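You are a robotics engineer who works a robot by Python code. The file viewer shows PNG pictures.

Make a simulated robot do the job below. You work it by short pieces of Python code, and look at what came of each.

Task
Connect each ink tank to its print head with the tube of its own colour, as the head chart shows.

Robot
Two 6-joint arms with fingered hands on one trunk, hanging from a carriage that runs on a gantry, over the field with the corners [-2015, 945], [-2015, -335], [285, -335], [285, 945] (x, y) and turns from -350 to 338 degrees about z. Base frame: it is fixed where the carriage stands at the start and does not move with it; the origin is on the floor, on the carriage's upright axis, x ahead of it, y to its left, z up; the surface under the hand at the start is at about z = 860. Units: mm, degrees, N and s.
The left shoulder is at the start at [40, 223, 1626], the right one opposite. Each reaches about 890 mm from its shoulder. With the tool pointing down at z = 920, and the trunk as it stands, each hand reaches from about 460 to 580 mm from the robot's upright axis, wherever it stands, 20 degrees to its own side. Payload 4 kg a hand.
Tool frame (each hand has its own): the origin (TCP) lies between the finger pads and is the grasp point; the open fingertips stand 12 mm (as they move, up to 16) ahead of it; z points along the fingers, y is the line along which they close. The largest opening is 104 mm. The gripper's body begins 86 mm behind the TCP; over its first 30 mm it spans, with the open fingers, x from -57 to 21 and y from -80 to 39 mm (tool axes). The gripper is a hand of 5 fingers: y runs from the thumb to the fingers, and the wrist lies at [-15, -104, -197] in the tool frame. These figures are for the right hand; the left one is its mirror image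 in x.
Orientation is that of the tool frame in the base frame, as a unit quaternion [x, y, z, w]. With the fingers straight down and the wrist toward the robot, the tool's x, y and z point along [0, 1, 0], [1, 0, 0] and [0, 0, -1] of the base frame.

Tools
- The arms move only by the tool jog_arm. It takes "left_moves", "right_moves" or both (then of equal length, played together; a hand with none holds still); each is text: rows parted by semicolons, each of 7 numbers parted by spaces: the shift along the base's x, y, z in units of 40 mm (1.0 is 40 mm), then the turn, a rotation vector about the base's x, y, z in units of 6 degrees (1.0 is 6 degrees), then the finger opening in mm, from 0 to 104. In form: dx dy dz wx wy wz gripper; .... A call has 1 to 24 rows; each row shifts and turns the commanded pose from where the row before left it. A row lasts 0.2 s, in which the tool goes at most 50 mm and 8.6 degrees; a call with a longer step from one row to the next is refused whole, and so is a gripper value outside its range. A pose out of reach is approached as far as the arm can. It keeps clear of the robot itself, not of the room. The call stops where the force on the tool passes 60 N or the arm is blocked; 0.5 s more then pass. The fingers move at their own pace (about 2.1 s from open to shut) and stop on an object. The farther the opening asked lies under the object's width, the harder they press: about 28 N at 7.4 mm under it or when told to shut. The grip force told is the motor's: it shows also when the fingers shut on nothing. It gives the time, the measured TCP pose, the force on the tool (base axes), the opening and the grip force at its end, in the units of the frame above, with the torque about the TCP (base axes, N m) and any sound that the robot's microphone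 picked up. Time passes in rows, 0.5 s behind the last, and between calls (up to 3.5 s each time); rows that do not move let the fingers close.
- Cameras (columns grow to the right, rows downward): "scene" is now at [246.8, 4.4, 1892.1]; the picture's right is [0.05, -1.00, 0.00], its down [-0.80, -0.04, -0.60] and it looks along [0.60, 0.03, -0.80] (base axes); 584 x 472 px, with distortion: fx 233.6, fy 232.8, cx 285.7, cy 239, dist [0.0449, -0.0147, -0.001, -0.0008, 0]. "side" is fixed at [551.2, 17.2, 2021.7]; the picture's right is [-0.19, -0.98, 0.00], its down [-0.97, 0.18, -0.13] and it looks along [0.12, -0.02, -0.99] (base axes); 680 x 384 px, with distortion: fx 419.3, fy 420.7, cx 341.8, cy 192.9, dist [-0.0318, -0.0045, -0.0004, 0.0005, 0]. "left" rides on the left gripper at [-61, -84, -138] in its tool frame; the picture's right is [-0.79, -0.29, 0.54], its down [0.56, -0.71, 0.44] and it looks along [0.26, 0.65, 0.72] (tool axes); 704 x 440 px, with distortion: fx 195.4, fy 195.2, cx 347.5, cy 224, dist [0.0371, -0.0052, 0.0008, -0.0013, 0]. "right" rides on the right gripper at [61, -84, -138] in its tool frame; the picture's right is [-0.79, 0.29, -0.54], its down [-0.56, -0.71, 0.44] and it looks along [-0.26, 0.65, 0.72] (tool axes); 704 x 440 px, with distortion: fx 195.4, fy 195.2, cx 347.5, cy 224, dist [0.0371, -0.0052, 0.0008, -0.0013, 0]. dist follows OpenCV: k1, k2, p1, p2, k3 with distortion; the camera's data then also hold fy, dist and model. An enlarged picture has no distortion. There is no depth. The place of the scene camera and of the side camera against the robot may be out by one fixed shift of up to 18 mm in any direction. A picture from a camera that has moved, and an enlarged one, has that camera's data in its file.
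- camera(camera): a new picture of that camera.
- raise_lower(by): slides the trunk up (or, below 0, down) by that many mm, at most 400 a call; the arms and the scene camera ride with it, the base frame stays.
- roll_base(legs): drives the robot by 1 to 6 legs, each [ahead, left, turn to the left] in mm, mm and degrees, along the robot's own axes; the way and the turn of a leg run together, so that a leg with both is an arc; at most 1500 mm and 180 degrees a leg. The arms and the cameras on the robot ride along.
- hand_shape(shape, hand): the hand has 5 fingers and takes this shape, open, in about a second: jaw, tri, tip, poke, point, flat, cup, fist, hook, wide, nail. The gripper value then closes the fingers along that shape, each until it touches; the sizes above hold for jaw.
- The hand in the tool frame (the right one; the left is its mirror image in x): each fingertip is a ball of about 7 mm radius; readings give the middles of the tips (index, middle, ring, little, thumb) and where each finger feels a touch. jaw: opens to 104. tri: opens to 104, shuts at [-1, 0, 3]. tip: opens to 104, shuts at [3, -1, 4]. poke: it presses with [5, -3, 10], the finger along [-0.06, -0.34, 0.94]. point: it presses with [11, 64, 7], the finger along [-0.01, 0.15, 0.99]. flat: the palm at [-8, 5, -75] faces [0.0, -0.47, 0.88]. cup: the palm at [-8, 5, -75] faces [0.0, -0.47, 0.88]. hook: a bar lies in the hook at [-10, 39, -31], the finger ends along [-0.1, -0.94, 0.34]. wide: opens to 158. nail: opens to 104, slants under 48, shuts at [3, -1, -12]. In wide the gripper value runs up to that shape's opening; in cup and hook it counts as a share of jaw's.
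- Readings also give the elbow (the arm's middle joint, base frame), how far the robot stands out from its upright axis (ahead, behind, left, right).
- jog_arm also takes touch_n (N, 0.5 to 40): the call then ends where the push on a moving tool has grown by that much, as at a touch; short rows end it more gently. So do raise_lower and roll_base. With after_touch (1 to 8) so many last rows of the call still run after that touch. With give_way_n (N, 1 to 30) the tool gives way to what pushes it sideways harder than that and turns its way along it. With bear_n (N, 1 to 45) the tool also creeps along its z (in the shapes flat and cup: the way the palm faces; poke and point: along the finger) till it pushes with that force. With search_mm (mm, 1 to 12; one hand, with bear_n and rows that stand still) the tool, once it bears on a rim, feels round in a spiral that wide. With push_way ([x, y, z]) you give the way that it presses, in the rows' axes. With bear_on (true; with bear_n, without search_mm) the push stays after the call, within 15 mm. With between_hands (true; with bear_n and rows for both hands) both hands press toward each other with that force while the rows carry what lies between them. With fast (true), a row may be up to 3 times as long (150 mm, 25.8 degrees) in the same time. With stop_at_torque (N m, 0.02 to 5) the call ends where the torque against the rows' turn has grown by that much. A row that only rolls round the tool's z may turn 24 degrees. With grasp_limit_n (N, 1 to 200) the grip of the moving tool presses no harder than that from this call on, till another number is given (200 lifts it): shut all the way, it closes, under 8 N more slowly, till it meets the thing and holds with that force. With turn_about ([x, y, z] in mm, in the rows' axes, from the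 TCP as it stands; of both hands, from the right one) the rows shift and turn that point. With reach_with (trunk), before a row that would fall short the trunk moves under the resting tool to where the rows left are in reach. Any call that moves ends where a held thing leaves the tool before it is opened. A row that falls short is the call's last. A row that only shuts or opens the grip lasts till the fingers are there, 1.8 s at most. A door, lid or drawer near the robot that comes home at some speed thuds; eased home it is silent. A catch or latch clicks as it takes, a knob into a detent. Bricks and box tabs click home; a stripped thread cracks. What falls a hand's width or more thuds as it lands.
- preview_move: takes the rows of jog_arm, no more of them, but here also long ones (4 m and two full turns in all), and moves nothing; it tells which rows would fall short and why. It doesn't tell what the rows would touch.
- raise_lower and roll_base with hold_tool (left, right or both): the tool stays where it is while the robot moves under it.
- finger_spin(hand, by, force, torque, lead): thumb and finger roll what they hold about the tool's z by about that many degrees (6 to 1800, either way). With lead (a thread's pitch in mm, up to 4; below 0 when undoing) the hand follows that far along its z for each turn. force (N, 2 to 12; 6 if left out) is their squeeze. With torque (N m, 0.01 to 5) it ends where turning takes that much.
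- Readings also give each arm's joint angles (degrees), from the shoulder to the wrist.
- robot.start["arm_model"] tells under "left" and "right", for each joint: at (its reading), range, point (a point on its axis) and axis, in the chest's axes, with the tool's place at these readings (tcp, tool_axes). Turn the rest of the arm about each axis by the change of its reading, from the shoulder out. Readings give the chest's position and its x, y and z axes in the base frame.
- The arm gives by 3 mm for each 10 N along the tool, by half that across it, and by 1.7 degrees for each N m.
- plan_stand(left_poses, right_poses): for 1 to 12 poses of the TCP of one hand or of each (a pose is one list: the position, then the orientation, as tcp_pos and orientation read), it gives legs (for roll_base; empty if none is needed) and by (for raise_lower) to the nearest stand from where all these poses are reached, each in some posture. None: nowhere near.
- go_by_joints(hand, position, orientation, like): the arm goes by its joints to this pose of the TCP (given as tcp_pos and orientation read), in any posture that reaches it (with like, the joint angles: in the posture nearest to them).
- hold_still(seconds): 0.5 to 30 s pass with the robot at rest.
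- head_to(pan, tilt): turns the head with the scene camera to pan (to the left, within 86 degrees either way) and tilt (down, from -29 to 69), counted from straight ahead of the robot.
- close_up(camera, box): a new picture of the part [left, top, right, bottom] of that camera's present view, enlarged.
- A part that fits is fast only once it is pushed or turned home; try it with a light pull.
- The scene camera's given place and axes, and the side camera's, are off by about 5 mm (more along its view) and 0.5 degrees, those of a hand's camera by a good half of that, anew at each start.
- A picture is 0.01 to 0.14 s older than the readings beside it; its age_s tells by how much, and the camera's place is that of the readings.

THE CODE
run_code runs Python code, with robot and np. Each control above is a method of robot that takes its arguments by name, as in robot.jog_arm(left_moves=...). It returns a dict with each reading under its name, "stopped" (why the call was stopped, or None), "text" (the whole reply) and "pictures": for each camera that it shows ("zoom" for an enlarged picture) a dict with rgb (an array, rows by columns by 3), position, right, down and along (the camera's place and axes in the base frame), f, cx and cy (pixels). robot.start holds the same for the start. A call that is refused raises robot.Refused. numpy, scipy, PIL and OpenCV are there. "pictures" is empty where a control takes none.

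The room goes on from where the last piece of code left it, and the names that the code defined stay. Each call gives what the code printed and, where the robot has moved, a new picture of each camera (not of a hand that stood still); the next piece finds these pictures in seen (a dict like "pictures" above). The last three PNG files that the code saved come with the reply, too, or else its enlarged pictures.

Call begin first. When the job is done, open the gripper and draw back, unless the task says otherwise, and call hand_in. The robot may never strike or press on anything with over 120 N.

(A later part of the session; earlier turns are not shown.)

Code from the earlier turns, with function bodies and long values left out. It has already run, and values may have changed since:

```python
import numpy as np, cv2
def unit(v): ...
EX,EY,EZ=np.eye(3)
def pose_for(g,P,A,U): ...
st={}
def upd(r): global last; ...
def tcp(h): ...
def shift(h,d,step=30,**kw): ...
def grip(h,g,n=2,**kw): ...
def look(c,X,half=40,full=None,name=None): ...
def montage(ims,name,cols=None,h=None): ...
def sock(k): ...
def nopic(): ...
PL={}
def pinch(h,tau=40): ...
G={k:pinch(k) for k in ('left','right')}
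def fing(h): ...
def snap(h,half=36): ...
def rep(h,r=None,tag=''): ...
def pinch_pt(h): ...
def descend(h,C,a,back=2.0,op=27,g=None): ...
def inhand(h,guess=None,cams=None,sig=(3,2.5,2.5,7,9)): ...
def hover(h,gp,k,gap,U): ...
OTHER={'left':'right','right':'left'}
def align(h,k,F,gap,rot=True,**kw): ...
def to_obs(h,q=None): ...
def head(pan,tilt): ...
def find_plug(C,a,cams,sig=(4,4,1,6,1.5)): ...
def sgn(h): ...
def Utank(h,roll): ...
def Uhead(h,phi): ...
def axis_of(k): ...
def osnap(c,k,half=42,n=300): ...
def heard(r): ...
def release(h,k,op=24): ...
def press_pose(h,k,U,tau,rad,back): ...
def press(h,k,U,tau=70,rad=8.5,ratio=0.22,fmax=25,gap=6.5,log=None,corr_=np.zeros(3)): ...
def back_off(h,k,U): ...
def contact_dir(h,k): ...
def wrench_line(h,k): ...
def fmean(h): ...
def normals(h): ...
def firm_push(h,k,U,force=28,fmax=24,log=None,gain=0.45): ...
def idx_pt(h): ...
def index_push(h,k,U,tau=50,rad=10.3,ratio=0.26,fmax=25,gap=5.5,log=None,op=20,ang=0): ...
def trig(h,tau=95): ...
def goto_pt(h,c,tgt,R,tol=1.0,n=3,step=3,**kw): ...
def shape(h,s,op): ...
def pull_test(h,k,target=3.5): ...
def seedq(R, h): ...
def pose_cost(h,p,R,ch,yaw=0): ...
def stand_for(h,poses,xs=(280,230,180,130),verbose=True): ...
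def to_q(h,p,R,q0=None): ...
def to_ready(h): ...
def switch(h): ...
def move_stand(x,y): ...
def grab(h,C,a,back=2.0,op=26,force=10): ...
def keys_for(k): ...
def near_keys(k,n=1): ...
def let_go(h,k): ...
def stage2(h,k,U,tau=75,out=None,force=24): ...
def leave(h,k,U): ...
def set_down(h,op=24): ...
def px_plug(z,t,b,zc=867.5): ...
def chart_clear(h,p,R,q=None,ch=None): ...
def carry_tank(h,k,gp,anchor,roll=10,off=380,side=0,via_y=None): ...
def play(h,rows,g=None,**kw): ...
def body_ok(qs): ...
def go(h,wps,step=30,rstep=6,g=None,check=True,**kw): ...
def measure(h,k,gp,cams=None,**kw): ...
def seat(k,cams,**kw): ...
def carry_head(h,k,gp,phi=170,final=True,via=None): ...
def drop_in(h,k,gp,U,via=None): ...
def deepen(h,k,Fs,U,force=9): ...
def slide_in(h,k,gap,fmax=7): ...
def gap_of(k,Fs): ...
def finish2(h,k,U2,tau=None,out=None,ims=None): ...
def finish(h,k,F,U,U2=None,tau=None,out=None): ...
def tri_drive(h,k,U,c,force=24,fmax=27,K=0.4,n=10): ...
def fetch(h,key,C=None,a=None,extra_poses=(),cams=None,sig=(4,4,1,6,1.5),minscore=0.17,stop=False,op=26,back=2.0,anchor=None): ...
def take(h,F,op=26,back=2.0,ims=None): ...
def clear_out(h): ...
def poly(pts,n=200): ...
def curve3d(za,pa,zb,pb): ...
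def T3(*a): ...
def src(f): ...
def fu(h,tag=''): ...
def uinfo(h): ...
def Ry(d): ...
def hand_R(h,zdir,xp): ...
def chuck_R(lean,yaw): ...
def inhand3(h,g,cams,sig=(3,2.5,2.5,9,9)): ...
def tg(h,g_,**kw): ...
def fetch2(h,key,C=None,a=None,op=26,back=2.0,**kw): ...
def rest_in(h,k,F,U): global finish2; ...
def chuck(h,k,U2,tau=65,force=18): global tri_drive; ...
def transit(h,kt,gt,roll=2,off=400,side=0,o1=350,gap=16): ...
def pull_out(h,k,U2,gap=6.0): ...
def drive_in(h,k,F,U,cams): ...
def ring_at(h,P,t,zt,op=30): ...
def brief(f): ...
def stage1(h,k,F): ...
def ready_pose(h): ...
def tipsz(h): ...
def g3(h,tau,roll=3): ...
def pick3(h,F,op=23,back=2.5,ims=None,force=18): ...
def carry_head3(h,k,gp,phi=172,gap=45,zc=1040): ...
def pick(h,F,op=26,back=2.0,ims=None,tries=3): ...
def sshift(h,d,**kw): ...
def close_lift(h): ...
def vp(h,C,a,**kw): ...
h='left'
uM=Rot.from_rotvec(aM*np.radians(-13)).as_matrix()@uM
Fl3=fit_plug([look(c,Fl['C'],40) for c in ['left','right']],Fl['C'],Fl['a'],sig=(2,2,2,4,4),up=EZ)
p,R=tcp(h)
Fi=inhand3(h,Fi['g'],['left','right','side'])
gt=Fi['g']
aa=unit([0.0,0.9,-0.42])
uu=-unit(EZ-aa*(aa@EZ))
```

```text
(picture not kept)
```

```python
def pick3(h,F,op=23,back=2.0,ims=None,force=18,tries=2):
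    ims=list(ims or [])
    for t_ in range(tries):
        a=unit(F['a']*[1,1,0]); descend(h,F['C'],a,back=back,op=op)
        p,R=tcp(h); W=(R@np.array(st[h+'_fingertips']).T).T+p
        if W[1,2]-F['C'][2]>2.6 and st[h+'_force'][2]<1.5:
            sshift(h,[0,0,-1.3],step=0.65); p,R=tcp(h); W=(R@np.array(st[h+'_fingertips']).T).T+p
        tipsz(h); ims.append(snap(h))
        if min(W[1,2],W[4,2])-F['C'][2]>4.0:
            montage(ims,'a.png',h=200); print('STOPPED: fingers stand too high'); return None,ims
        for g_ in (17,13,10,0): tg(h,g_,grasp_limit_n=10)
        tipsz(h)
        for dz in (5,13): shift(h,[0,0,dz],step=2.5 if dz<6 else 5)
        tg(h,0,grasp_limit_n=force); upd(robot.hold_still(seconds=1.0)); tipsz(h)
        tch=[t is not None for t in (st.get(h+'_touch') or [None]*5)]
        if st[h+'_grip_force']>=9.5 and st[h+'_grip_width']>7 and tch[0] and tch[1] and tch[4]: break
        print('  weak grip: putting it down again'); ims.append(snap(h))
        sshift(h,[0,0,-19],step=2.5,touch_n=2); tg(h,op); sshift(h,[0,0,15],step=4)
        if t_==tries-1: montage(ims,'a.png',h=200); return None,ims
        F=vp(h,F['C'],a,sig=(5,5,1,10,1.5)); ims=list(F['ims'])
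    shift(h,-15*a+[0,0,48],step=12); tipsz(h)
    Fi=inhand(h); ims+=Fi['ims']; montage(ims,'a.png',h=200)
    return Fi['g'],ims
def fetch3(h,key,C=None,a=None,op=23,back=2.0,**kw):
    global FV
    for hh in ('left','right'): G[hh]=g3(hh,9)
    if st[h+'_shape']!='tri':
        switch(h); to_ready(h); assert chart_ok(h); shape(h,'tri',op)
    FV=fetch(h,key,C=C,a=a,stop=True,op=op,back=back,**kw)[0]
    if sorted(FV['score'])[-1]<0.3 or min(FV['score'])<0.17 or abs(FV['C'][2]-867.5)>3.5: raise RuntimeError('poor view')
    PL[key]=(FV['C'],FV['a'])
    gp,ims=pick3(h,FV,op,back,FV['ims']); return gp
def chart_ok(h):
    p,R=tcp(h); return p[0]<830 and p[2]>1050
def leave3(h,k,U):
    global shape
    keep=shape; shape=lambda *a,**kw: None
    try: return _leave(h,k,U)
    finally: shape=keep
if '_leave' not in globals(): _leave=leave
leave=leave3
z=look('scene',[785,275,868],60,name='b.png')
Fq=find_plug(np.array([785,275,867.5]),EY,['scene','right'],sig=(8,8,1,20,1.5)); montage(Fq['ims'],'c.png')
g=g3('right',9)
for phi in (172,160,150):
    p,R=hover('right',g,'H5',-9,Uhead('right',phi))
    print(phi,[(cz,off,round(c,1),None if q is None else np.round(q).astype(int).tolist()) for cz in (1348,1270) for off in (250,330,400) for c,q in [pose_cost('right',p,R,np.array([280,157+off,cz]))]])
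```

```text
plug [788.37 276.88 868.26] dir 88.0 pitch 0.0 score [0.59, 0.49] off [-1.27 -1.26]
172 [(1348, 250, np.float64(0.0), [11, 13, 87, 80, -36, -151]), (1348, 330, np.float64(1.5), [13, 24, 80, 97, -38, -160]), (1348, 400, np.float64(6.1), [17, 31, 68, 112, -44, -170]), (1270, 250, 0.0, [10, 13, 100, 64, -40, -132]), (1270, 330, 0.0, [11, 27, 94, 83, -37, -138]), (1270, 400, np.float64(0.7), [13, 36, 85, 101, -39, -150])]
160 [(1348, 250, np.float64(1.4), [8, 5, 90, 58, -25, -138]), (1348, 330, np.float64(1.6), [9, 17, 87, 76, -25, -144]), (1348, 400, np.float64(1.6), [11, 27, 80, 97, -27, -156]), (1270, 250, np.float64(0.0), [9, 3, 101, 41, -33, -119]), (1270, 330, np.float64(0.4), [9, 18, 99, 55, -30, -120]), (1270, 400, np.float64(1.0), [9, 29, 94, 74, -27, -128])]
150 [(1348, 250, np.float64(6.1), [8, -3, 88, 35, -17, -122]), (1348, 330, np.float64(5.2), [8, 9, 88, 49, -17, -124]), (1348, 400, np.float64(5.4), [9, 20, 84, 68, -16, -134]), (1270, 250, np.float64(2.8), [9, -5, 99, 20, -27, -108]), (1270, 330, np.float64(1.4), [8, 9, 99, 30, -26, -105]), (1270, 400, np.float64(2.5), [8, 21, 95, 43, -22, -106])]
at 1697 s; pictures: b.png, c.png
```

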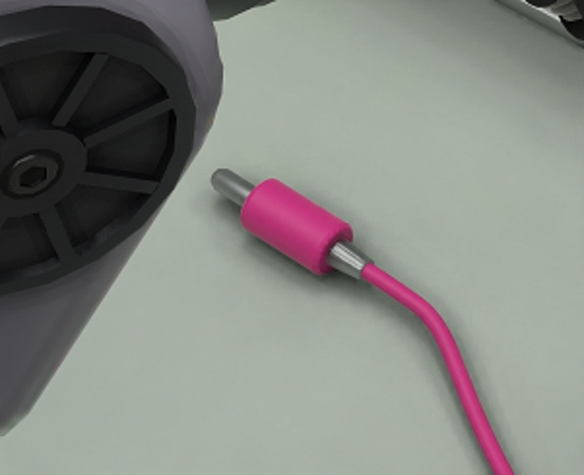

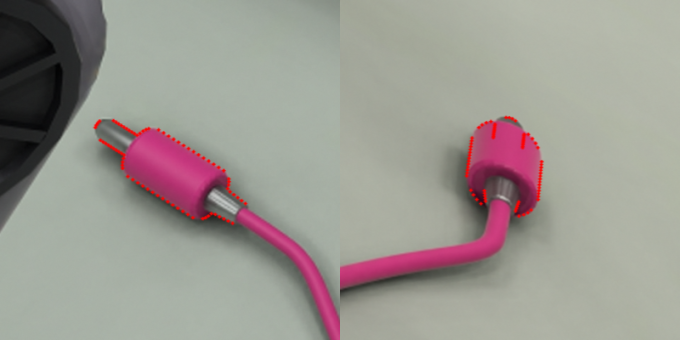

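```python
h='right'; gp=None
gp=fetch3(h,'magentaL',C=Fq['C']*[1,1,0]+[0,0,867.5],a=Fq['a']); nopic()
```

```text
obs L t 1700.3 tcp [798.6, 76.0, 1120.8] F [0.3, -0.6, 0.4] w 24.7 gf 0.0 q [ 14  33 126  67 -71 -28]  
obs R t 1705.7 tcp [785.3, -387.1, 1084.7] F [-0.6, -0.2, -0.3] w 25.2 gf 0.0 q [ 13  23 126  43 -88  50]  
stand 1.2 280 534 [[3, 3, 104, 9, -66, 5], [5, 15, 115, 19, -78, 12], [12, 19, 123, 22, -92, 17]]
rolled [283.1, 531.7, 1348.8] [284.6, 530.6, -0.5] None []
plug [790.02 277.97 867.49] dir 87.7 pitch -0.9 score [0.6, 0.59] off [0.84 0.85]
STOPPED after view
down R t 1721.2 tcp [790.9, 277.0, 872.6] F [0.0, 0.1, 0.6] w 22.7 gf 0.1 q [  3   1 104   8 -67   5] touch row 11 
  pinch-C [0.1  0.14 1.37]
  w 22.7 gf 0.1 idx [6.7, 19.3, 4.5] thumb [0.9, -19.4, 2.5] touch [None, [-5.8, -20.8, 12.2]] []
  tips z idx 870.2 mid 867.5 th 869.3 F [0.0, 0.1, 0.6] touch [False, False, False, False, True] w 22.7 gf 0.1
  tips z idx 871.1 mid 868.8 th 870.2 F [-1.4, -0.8, 0.5] touch [True, True, False, False, True] w 13.2 gf 9.5
  tips z idx 887.1 mid 884.9 th 886.7 F [-0.9, -0.2, 0.6] touch [True, True, False, False, True] w 10.8 gf 18.0
  tips z idx 938.6 mid 936.4 th 938.1 F [-0.2, -0.7, 0.6] touch [True, True, False, False, True] w 10.8 gf 17.8
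inhand dC(a,lat,u) [ 0.79 -2.78 -4.41] yaw,pitch [-4.97  0.02] score [0.43, 0.43] off [0.47 0.21]
at 1730 s; pictures: scene, right, left, side, a.png, n.png
```

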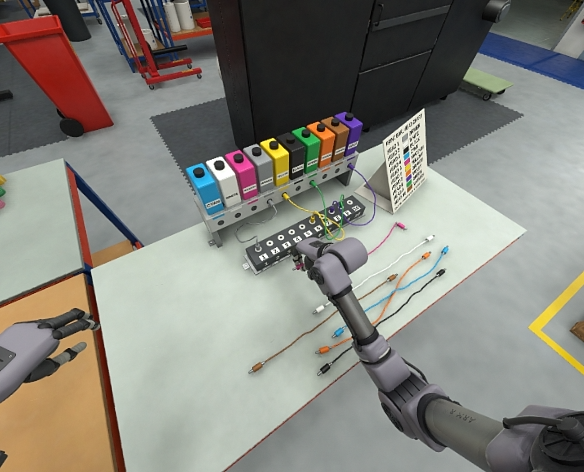

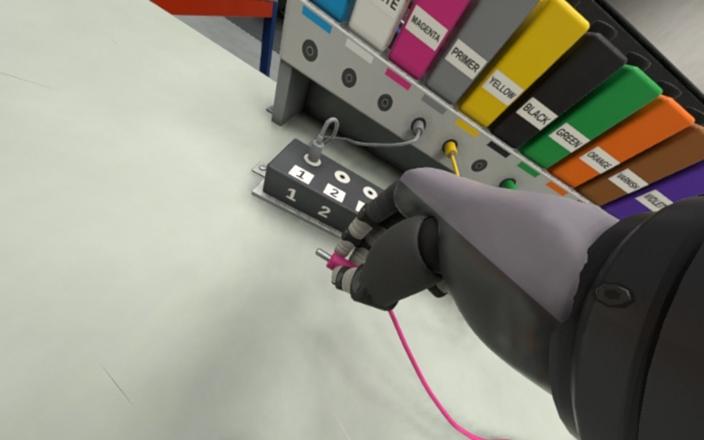

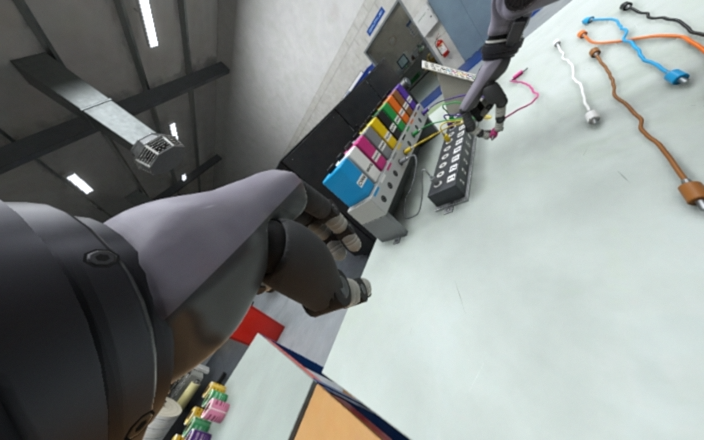

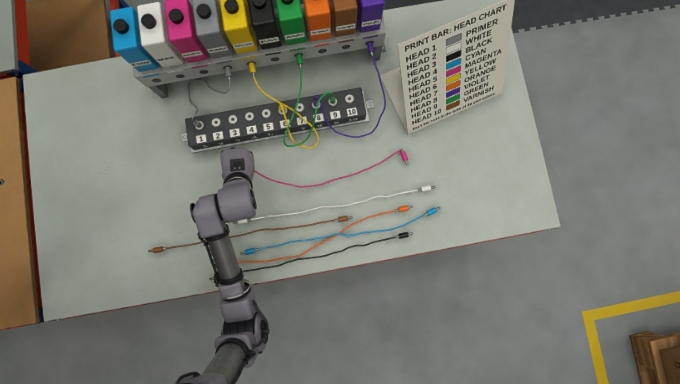

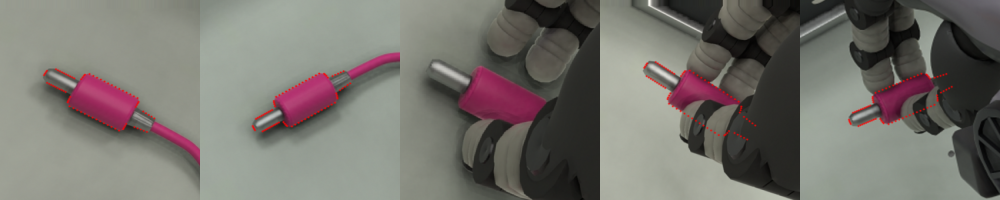

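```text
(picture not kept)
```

```python
k='H5'
U=carry_head3(h,k,gp,phi=165,gap=45)
r=go(h,[hover(h,gp,k,24,U)],step=4,touch_n=3); rep(h,tag='above')
C4=[h,OTHER[h],'side','scene']
F=measure(h,k,gp,cams=C4); montage(F['ims'],'a.png'); print(F['g'])
z3=look(OTHER[h],sock(k)+[-60,0,20],140,name='c.png')
```

```text
stand 1.0 280 378 [[8, 2, 92, 54, -32, -140], [34, 3, 77, 31, -81, -74], [3, 1, 115, 36, -45, -119]]
rolled [279.7, 380.1, 1348.0] [278.4, 379.2, -0.4] None []
  tips z idx 1030.1 mid 1027.8 th 1029.8 F [0.4, 0.5, 0.4] touch [True, True, False, False, True] w 9.7 gf 17.6
above R t 1743.7 tcp [926.4, 158.2, 988.0] F [0.4, -0.7, -0.1] w 9.2 gf 18.2 q [   9    1  100   44  -38 -129]  
  tips z idx 979.9 mid 996.7 th 988.3 F [0.4, -0.7, -0.1] touch [True, True, False, False, True] w 9.2 gf 18.2
above R t 1745.5 tcp [923.4, 158.3, 964.4] F [0.2, -0.8, 0.0] w 9.2 gf 18.3 q [   8    1   97   47  -35 -133]  
[('right', [-0.3, -0.0, -0.2], ['H5', 'H4', 'H3']), ('left', [1.2, 0.8, -0.3], ['H5', 'H4', 'H3']), ('side', [-0.1, -0.0, -0.0], ['H3']), ('scene', [-0.0, 0.1, -0.0], ['H4', 'H3'])]
meas lat [5.12 1.36 0.  ] gap 22.8 axis [ 0.17  0.05 -0.98] ang 10.0 score [0.33, 0.12, 0.32, 0.2] | inhand [ 0.83 -2.96 -7.21] [-10.26  -8.39]
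(array([-1.83,  1.58, 10.9 ]), array([0.94, 0.17, 0.31]), array([ 0.3 ,  0.08, -0.95]))
at 1746 s; pictures: scene, right, left, side, a.png, c.png
```

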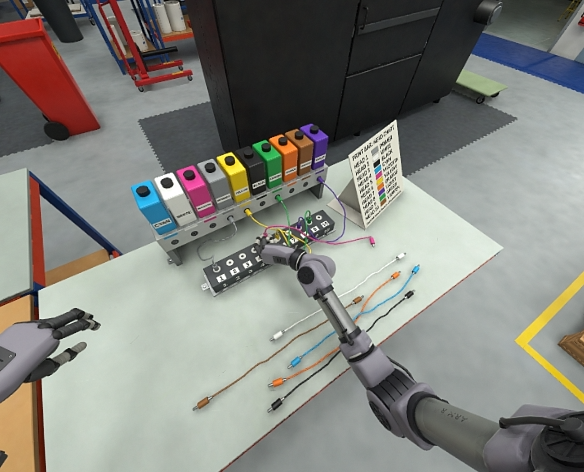

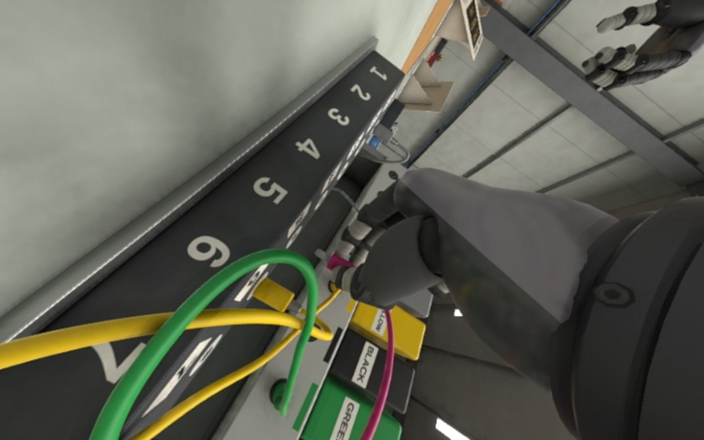

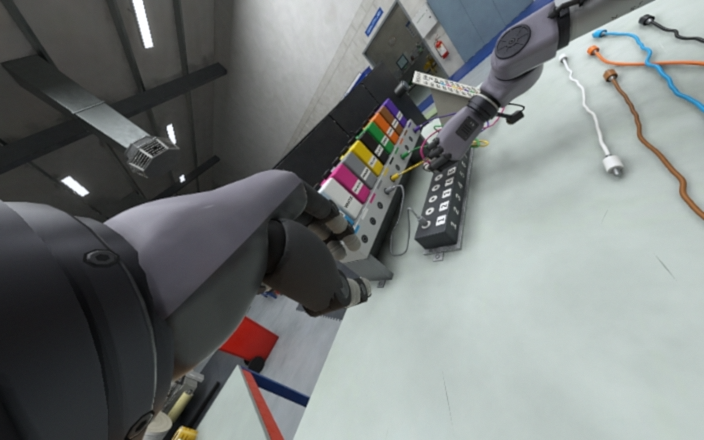

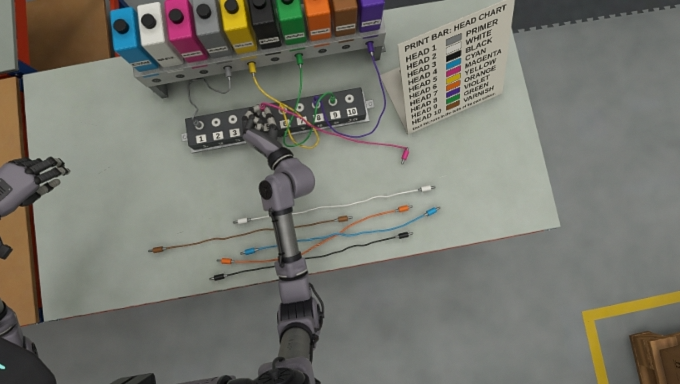

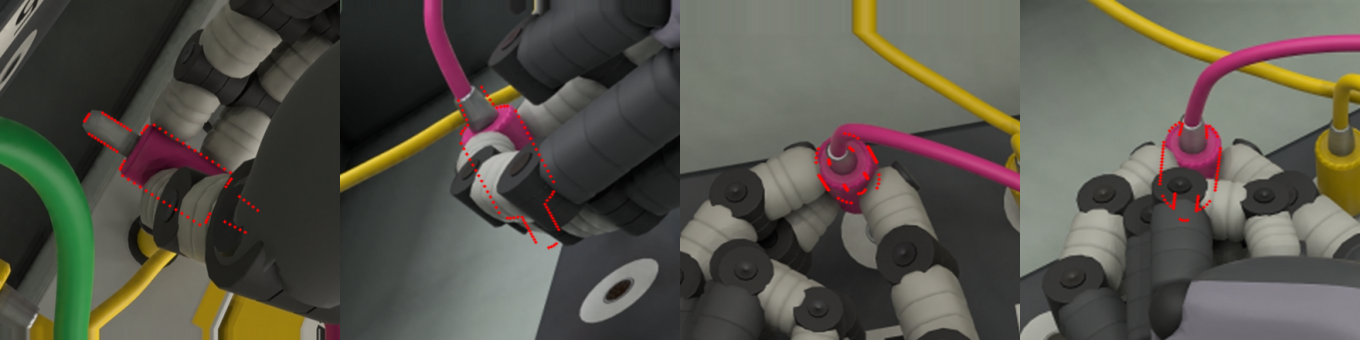

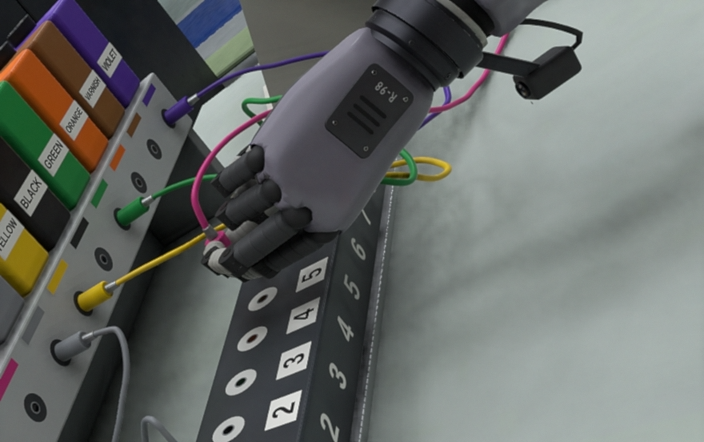

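```python
def enter3(h,k,F,cams,tries=3):
    ims=[]
    align(h,k,F,13); F=measure(h,k,F['g'],cams=cams,sig=(2,2,2,4,4))
    for t_ in range(tries):
        for i in range(3):
            align(h,k,F,5); F=measure(h,k,F['g'],cams=cams,sig=(1.5,1.5,1.5,3,3))
            if np.linalg.norm(F['lat'])<0.8 and F['ang']<3: break
        ims=list(F['ims']); p0=tcp(h)[0]; g0=F['gap']
        if np.linalg.norm(F['lat'])>1.6: montage(ims,'a.png',4,h=260); raise RuntimeError('not aligned')
        r=shift(h,-EZ*(g0+4.0),step=0.8,touch_n=1.8); d=(p0-tcp(h)[0])[2]-g0; rep(h,tag='entry %.1f'%d)
        F=measure(h,k,F['g'],cams=cams,sig=(1.5,1.5,1.5,3,3)); ims+=F['ims']; montage(ims,'a.png',len(cams),h=260)
        dd=0.5*(d-F['gap'])
        if dd>1.7: return F,dd
    raise RuntimeError('tip not in')
tg(h,0,grasp_limit_n=11); tipsz(h)
F,dd=enter3(h,k,F,C4); print(dd); tipsz(h); nopic()
```

```text
tips z idx 955.5 mid 973.2 th 964.0 F [-0.2, -0.1, 1.2] touch [True, True, False, False, True] w 10.2 gf 11.5
[('right', [-0.8, 1.0, -0.2], ['H5', 'H4', 'H3']), ('left', [1.4, 0.9, -0.2], ['H5', 'H4', 'H3']), ('side', [-0.0, -0.0, -0.0], ['H3']), ('scene', [0.1, -0.0, 0.1], ['H4', 'H3'])]
meas lat [-4.67 -1.43  0.  ] gap 14.0 axis [-0.11 -0.02 -0.99] ang 6.2 score [0.3, 0.17, 0.33, 0.2] | inhand [ 0.11 -1.71 -7.28] [-7.74 -2.64]
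[('right', [0.0, 0.0, 0.0], []), ('left', [1.2, 0.8, -0.2], ['H5', 'H4', 'H3']), ('side', [-0.0, -0.0, -0.0], ['H3']), ('scene', [-0.0, -0.0, -0.0], ['H4', 'H3'])]
meas lat [3.53 0.6  0.  ] gap 7.0 axis [ 0.08  0.02 -1.  ] ang 4.5 score [0.28, 0.19, 0.33, 0.21] | inhand [ 1.87 -1.6  -4.97] [-9.64 -6.62]
!! R t 1750.6 tcp [924.3, 158.7, 947.3] F [0.2, -0.4, -0.2] w 0.0 gf 1.1 q [  10    0   95   37  -42 -126] stopped in row 3 (right hand): the held thing left the tool; the commanded pose is now the measured one 
Traceback (most recent call last):
  File "code193", line 16, in <module>
    F,dd=enter3(h,k,F,C4); print(dd); tipsz(h); nopic()
         ~~~~~~^^^^^^^^^^
  File "code193", line 6, in enter3
    align(h,k,F,5); F=measure(h,k,F['g'],cams=cams,sig=(1.5,1.5,1.5,3,3))
    ~~~~~^^^^^^^^^
RuntimeError: move cut short
at 1751 s; pictures: scene, right, side, 2928_zoom.png, 2929_zoom.png, 2930_zoom.png
```

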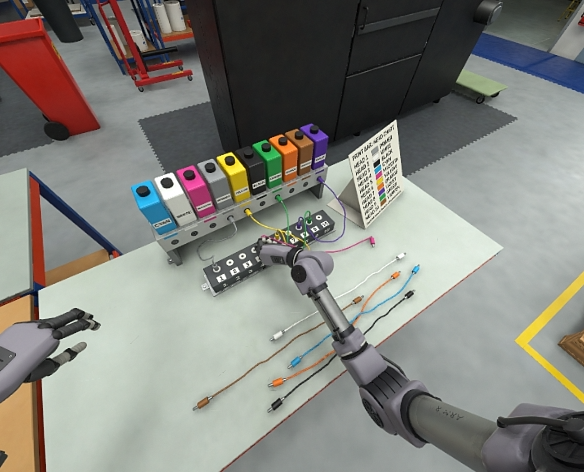

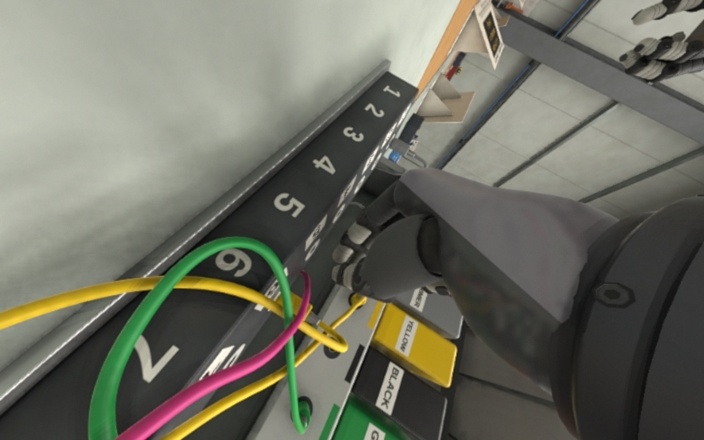

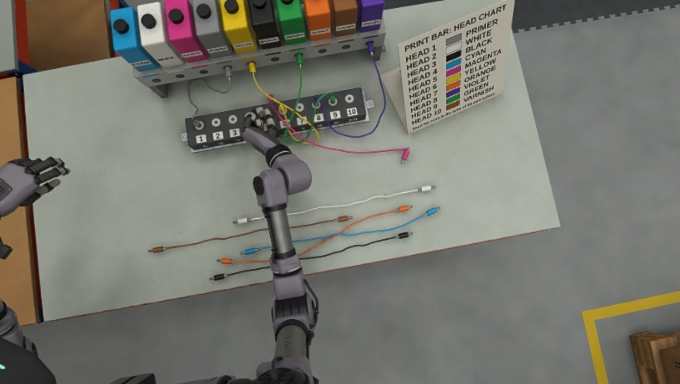

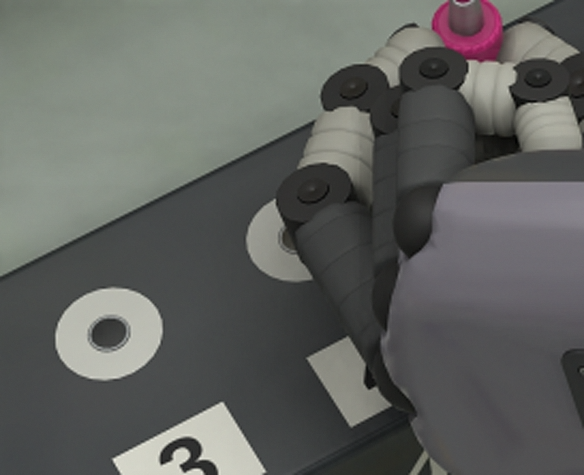

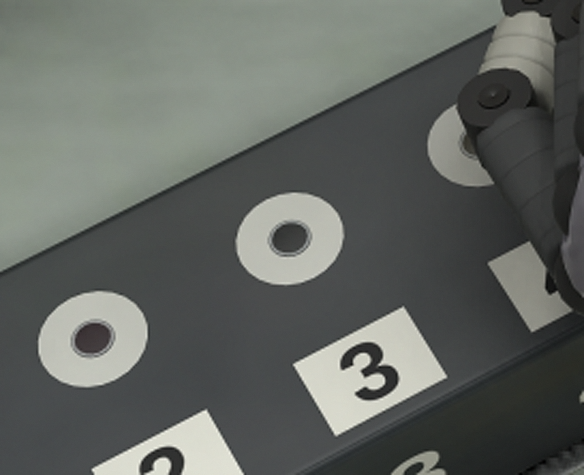

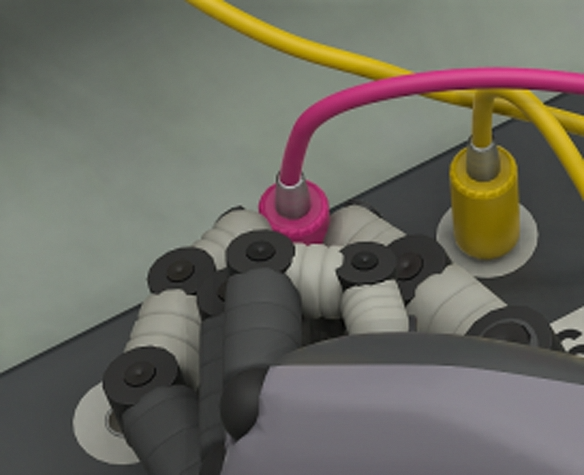

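```python
r=sshift(h,[0,8,50],step=6,touch_n=3); rep(h); r=sshift(h,[-30,20,60],step=12,touch_n=3); rep(h)
X=np.array([975,135,890.])
z3=look('left',X,110,name='c.png'); z=look('side',X+[-40,-60,0],170,name='a.png'); z5=look('scene',X,100,name='e.png')
```

```text
R t 1753.0 tcp [922.9, 167.2, 997.3] F [-0.4, 1.1, -0.3] w 0.0 gf 10.7 q [  12   -2  102   30  -49 -120]  
 R t 1756.2 tcp [893.5, 187.0, 1057.8] F [0.0, -0.4, -0.1] w 0.0 gf 10.9 q [  10   -8  115   23  -60 -115]
at 1756 s; pictures: scene, right, side, c.png, a.png, e.png
```

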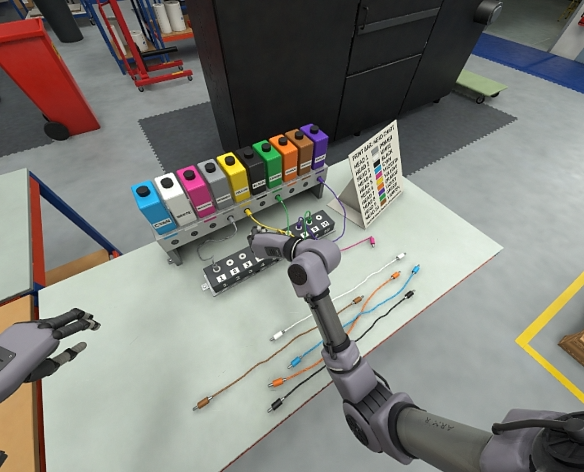

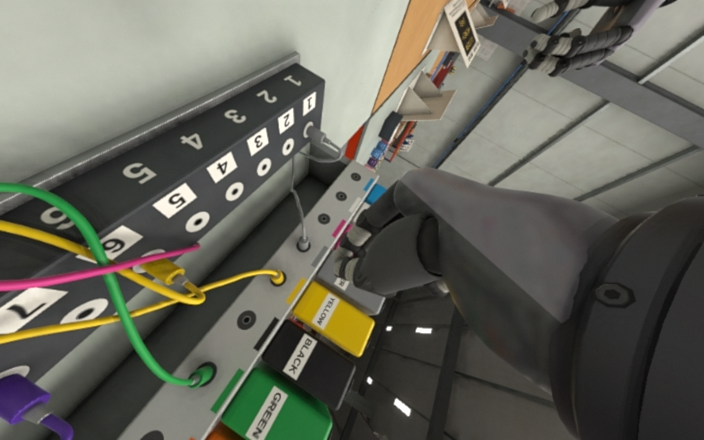

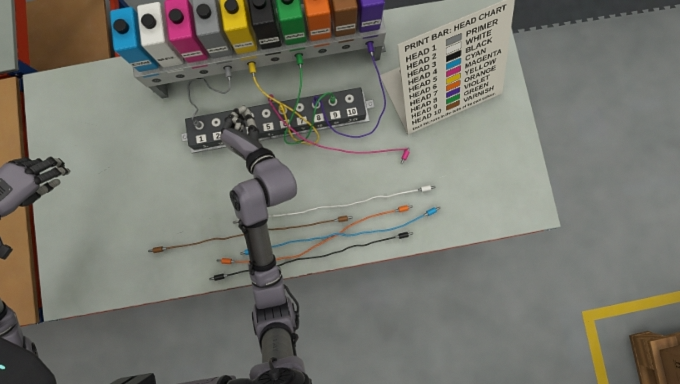

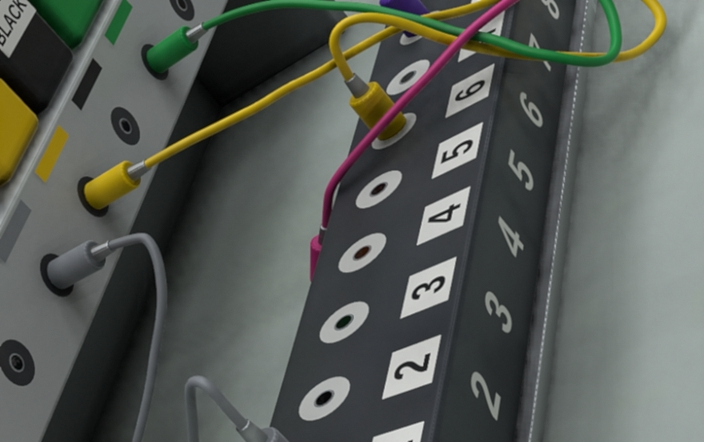

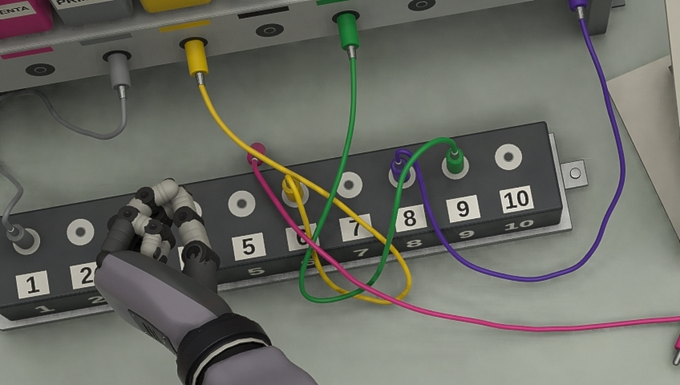

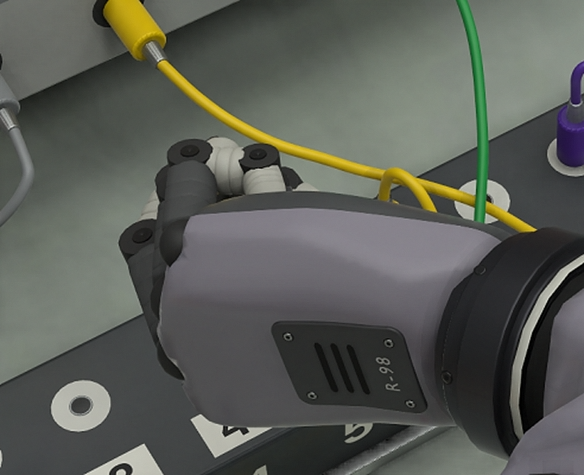

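```python
tg(h,26); shift(h,[-40,-30,40],step=15); to_ready(h); to_obs(h)
X=np.array([860,60,935.])
z=look('side',X,90,name='a.png'); z5=look('scene',X,100,name='e.png'); z3=look('left',X,100,name='c.png')
```

```text
obs R t 1764.3 tcp [789.3, 143.5, 1084.7] F [-0.7, 1.0, -0.4] w 25.8 gf 0.0 q [ 13  22 125  42 -89  49]  
obs R t 1767.9 tcp [797.9, 147.2, 1122.0] F [-0.5, 0.4, 0.7] w 25.8 gf 0.1 q [ 14  33 126  67 -72 -27]
at 1768 s; pictures: scene, right, side, a.png, e.png, c.png
```

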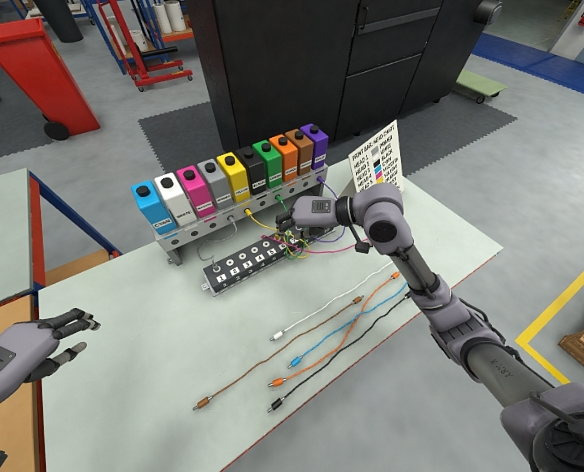

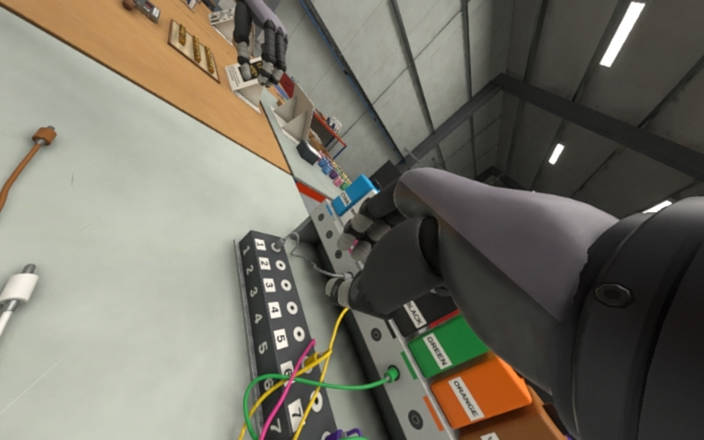

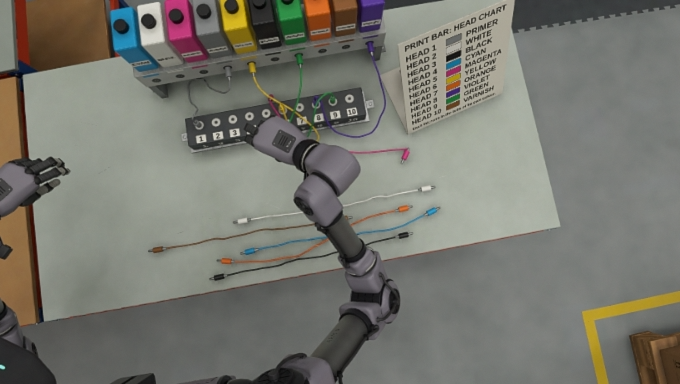

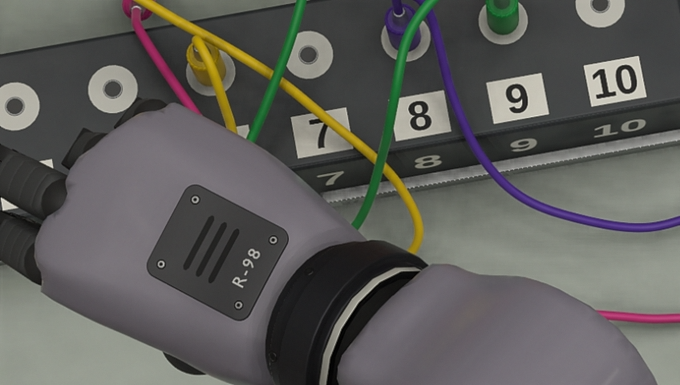

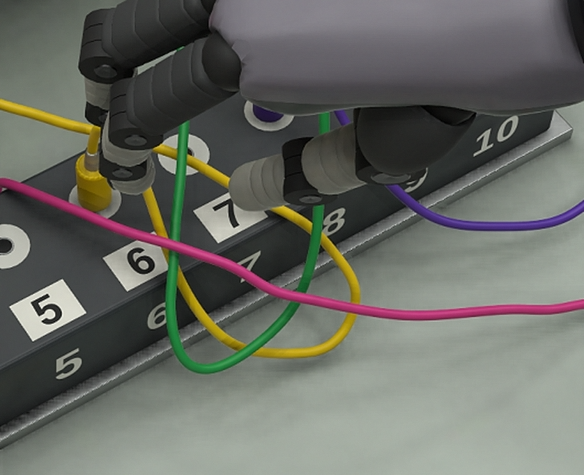

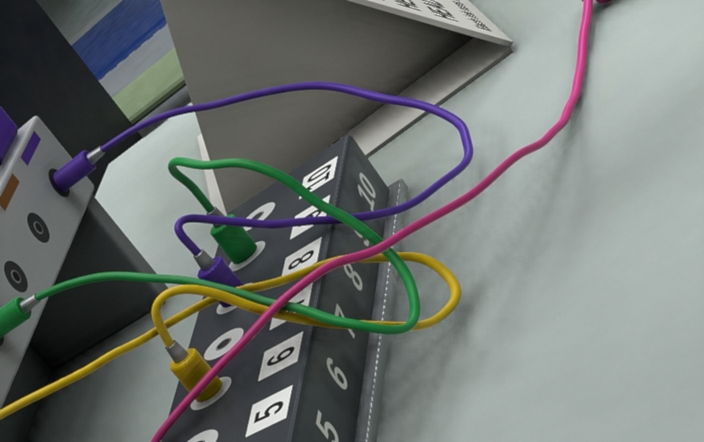

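```python
h='right'
to_ready(h); shape(h,'nail',26)
def gn(h,tau):
    c,a_,u_=pinch(h,tau); return (np.array([3.8*sgn(h),-1.0,-12.7]),a_,u_)
G[h]=gn(h,0)
FV=fetch(h,'whiteL',stop=True,op=26)[0]; assert min(FV['score'])>0.17 and abs(FV['C'][2]-867.5)<3.5
a=unit(FV['a']*[1,1,0]); descend(h,FV['C'],a,back=1,op=26); tipsz(h); print(st[h+'_fingertips'],st.get(h+'_touch'))
z3=look('left',FV['C'],45,name='c.png'); z4=look('right',FV['C'],45,name='d.png')
```

```text
obs R t 1771.4 tcp [790.8, 145.9, 1084.0] F [0.6, 0.1, 0.5] w 25.8 gf 0.0 q [ 14  21 125  42 -89  48]  
stand 1.4 180 597 [[-1, 6, 103, -5, -64, 17], [0, 19, 114, 7, -76, 22], [7, 24, 123, 12, -91, 24]]
rolled [181.3, 599.2, 1348.1] [184.1, 602.2, -0.5] None []
plug [661.05 275.29 867.82] dir 90.2 pitch 1.4 score [0.61, 0.51] off [ 0.31 -0.71]
STOPPED after view
down R t 1784.9 tcp [662.4, 271.9, 856.2] F [-0.9, 1.0, 0.4] w 26.7 gf 0.0 q [ -1   6 103  -2 -64  15] touch row 11 
  pinch-C [0.69 1.44 1.09]
  w 26.7 gf 0.0 idx [8.8, 19.8, -12.2] thumb [0.2, -21.3, -12.4] touch None 
  tips z idx 869.2 mid 902.7 th 867.8 F [-0.9, 1.0, 0.4] touch [True, True, False, False, True] w 26.7 gf 0.0
[[8.8, 19.8, -12.2], [-9.5, -3.5, -46.8], [-26.2, -7.0, -54.9], [-42.5, -10.1, -60.4], [0.2, -21.3, -12.4]] [[7.1, 8.2, 5.9], [-9.2, 6.2, 3.5], None, None, [-0.6, -6.4, 4.6]]
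at 1785 s; pictures: scene, right, left, side, a.png, c.png, d.png
```

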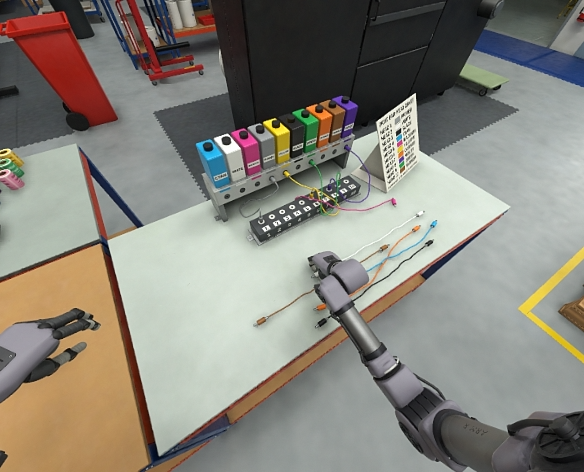

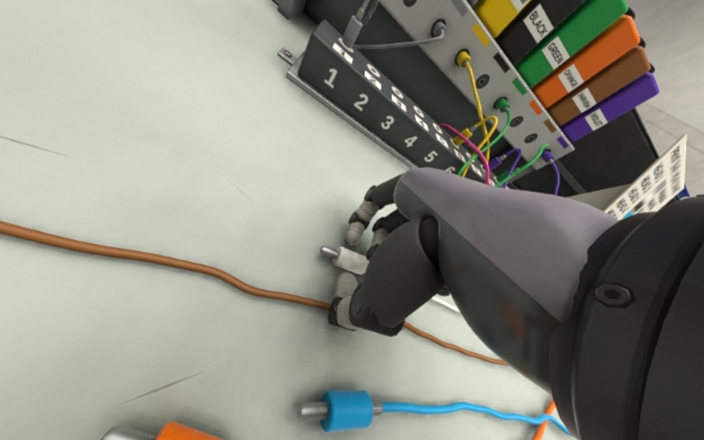

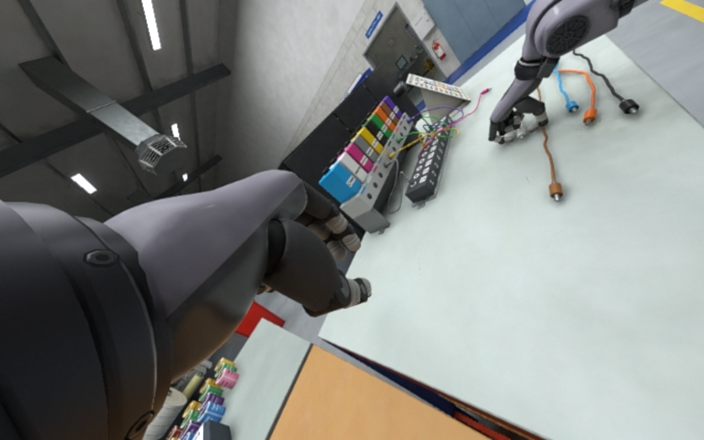

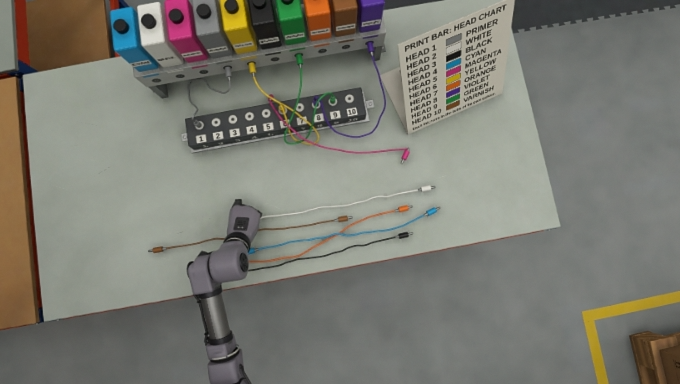

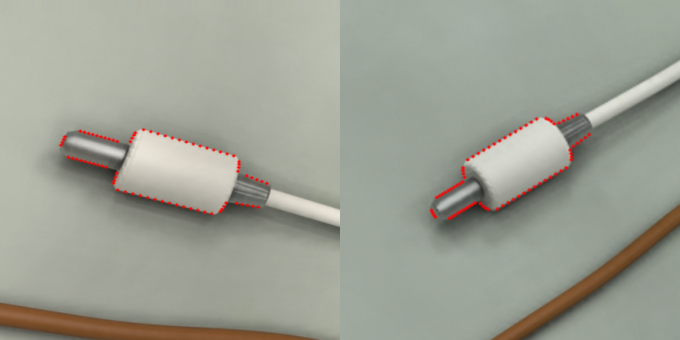

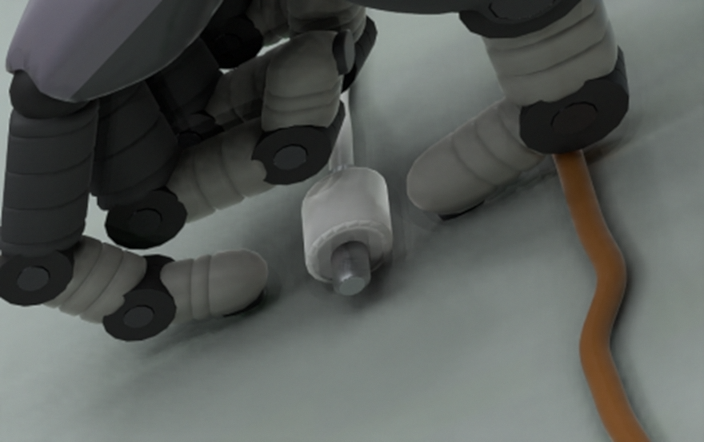

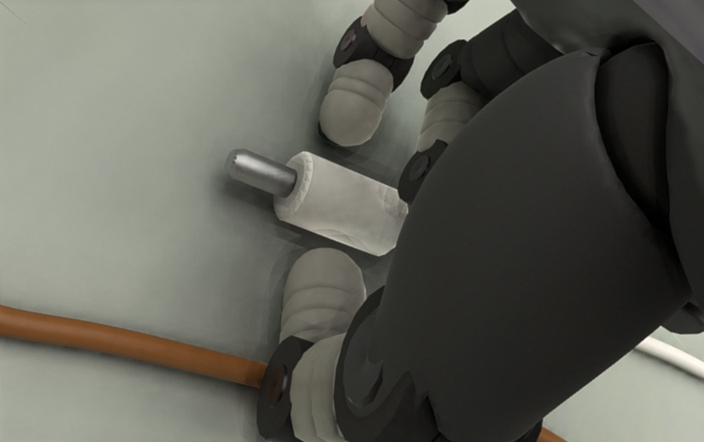

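```python
def tips_u(h):
    T=np.array(st[h+'_fingertips']); m=(T[0]+T[4])/2; return m
try:
    grip(h,26,3,bear_n=3); tipsz(h)
    grip(h,0,4,bear_n=3,grasp_limit_n=5); 
except RuntimeError as e: print(e)
tipsz(h); fing(h)
for dz in (8,10): sshift(h,[0,0,dz],step=8)
fing(h); Fi=inhand(h); print('  plug - tips mid',(Fi['g'][0]-tips_u(h)).round(1))
ims=[cv2.resize(look('left',pinch_pt(h),30)['rgb'],(480,300))]
for lim in (10,16):
    tg(h,0,grasp_limit_n=lim); upd(robot.hold_still(seconds=8.0)); fing(h); Fi=inhand(h); print('  plug - tips mid',(Fi['g'][0]-tips_u(h)).round(1))
    ims.append(cv2.resize(look('left',pinch_pt(h),30)['rgb'],(480,300)))
montage(ims,'a.png'); nopic()
```

```text
tips z idx 868.4 mid 901.9 th 867.0 F [-0.3, 1.0, 4.0] touch [False, False, False, False, True] w 27.4 gf 0.1
  tips z idx 866.4 mid 909.4 th 867.2 F [-1.3, 0.2, 2.9] touch [True, False, False, False, True] w 9.4 gf 4.9
  w 9.4 gf 4.9 idx [7.2, 7.9, -12.0] thumb [0.4, -16.1, -13.8] touch [[5.5, 4.0, -11.8], [1.8, -11.2, -11.9]] []
  w 9.0 gf 4.9 idx [7.2, 7.9, -12.0] thumb [0.4, -16.1, -13.8] touch [[4.5, 3.9, -12.2], [1.4, -9.7, -13.7]] []
inhand dC(a,lat,u) [ 0.96  0.74 -1.46] yaw,pitch [1.03 0.92] score [0.29, 0.19] off [ 1.31 -0.09]
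  plug - tips mid [0.8 2.1 1.6]
  w 7.2 gf 10.2 idx [7.2, 7.9, -12.0] thumb [0.2, -14.6, -13.2] touch [[5.4, 4.8, -11.4], [1.0, -9.7, -13.0]] []
inhand dC(a,lat,u) [ 0.74  0.35 -1.91] yaw,pitch [2.67 0.39] score [0.29, 0.18] off [ 1.51 -0.14]
  plug - tips mid [0.7 1.8 1.8]
  w 7.2 gf 15.7 idx [7.2, 7.9, -12.0] thumb [0.2, -14.8, -13.4] touch [[6.2, 3.5, -11.9], [2.1, -9.4, -13.2]] []
inhand dC(a,lat,u) [ 1.04  0.23 -1.64] yaw,pitch [1.8 0.9] score [0.31, 0.19] off [ 1.41 -0.02]
  plug - tips mid [1.  1.9 1.6]
at 1808 s; pictures: scene, right, side, a.png, n.png
```

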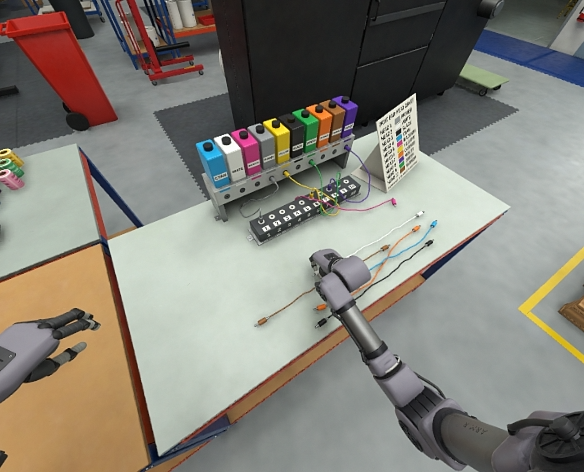

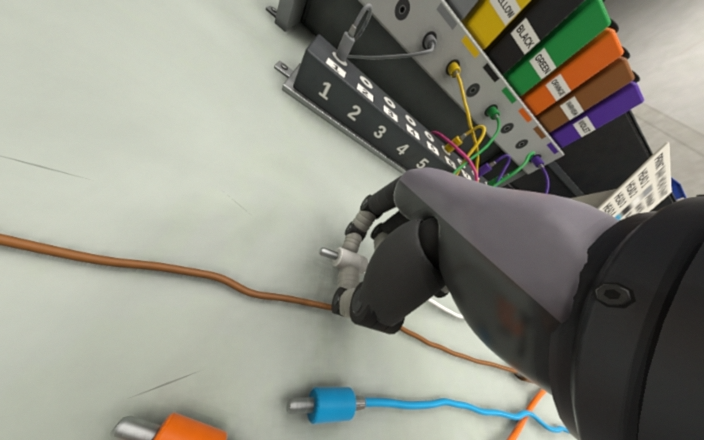

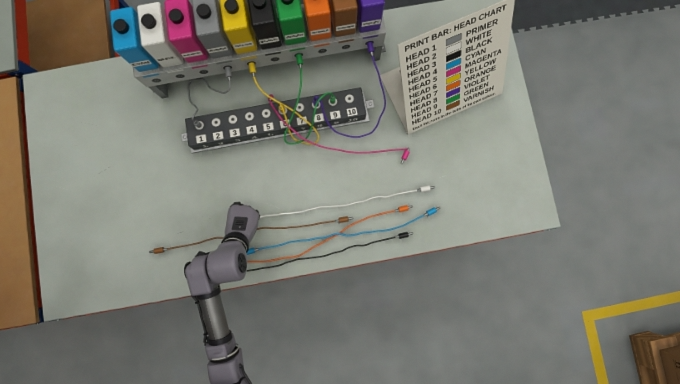

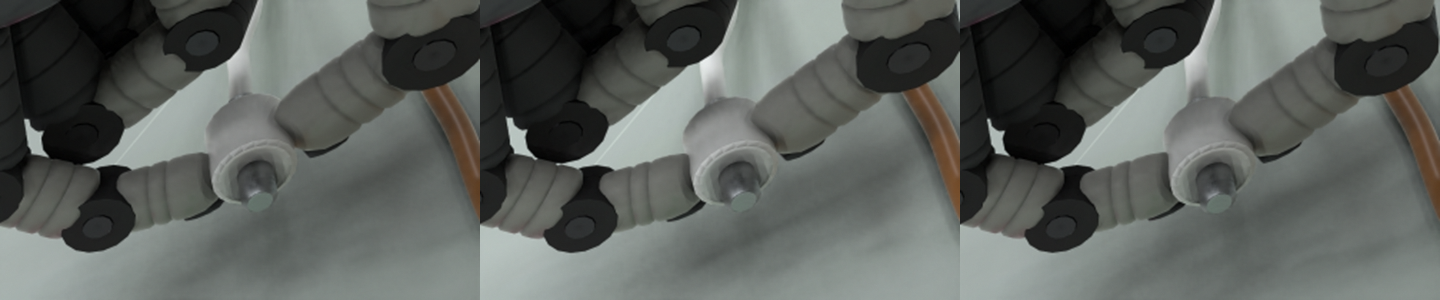

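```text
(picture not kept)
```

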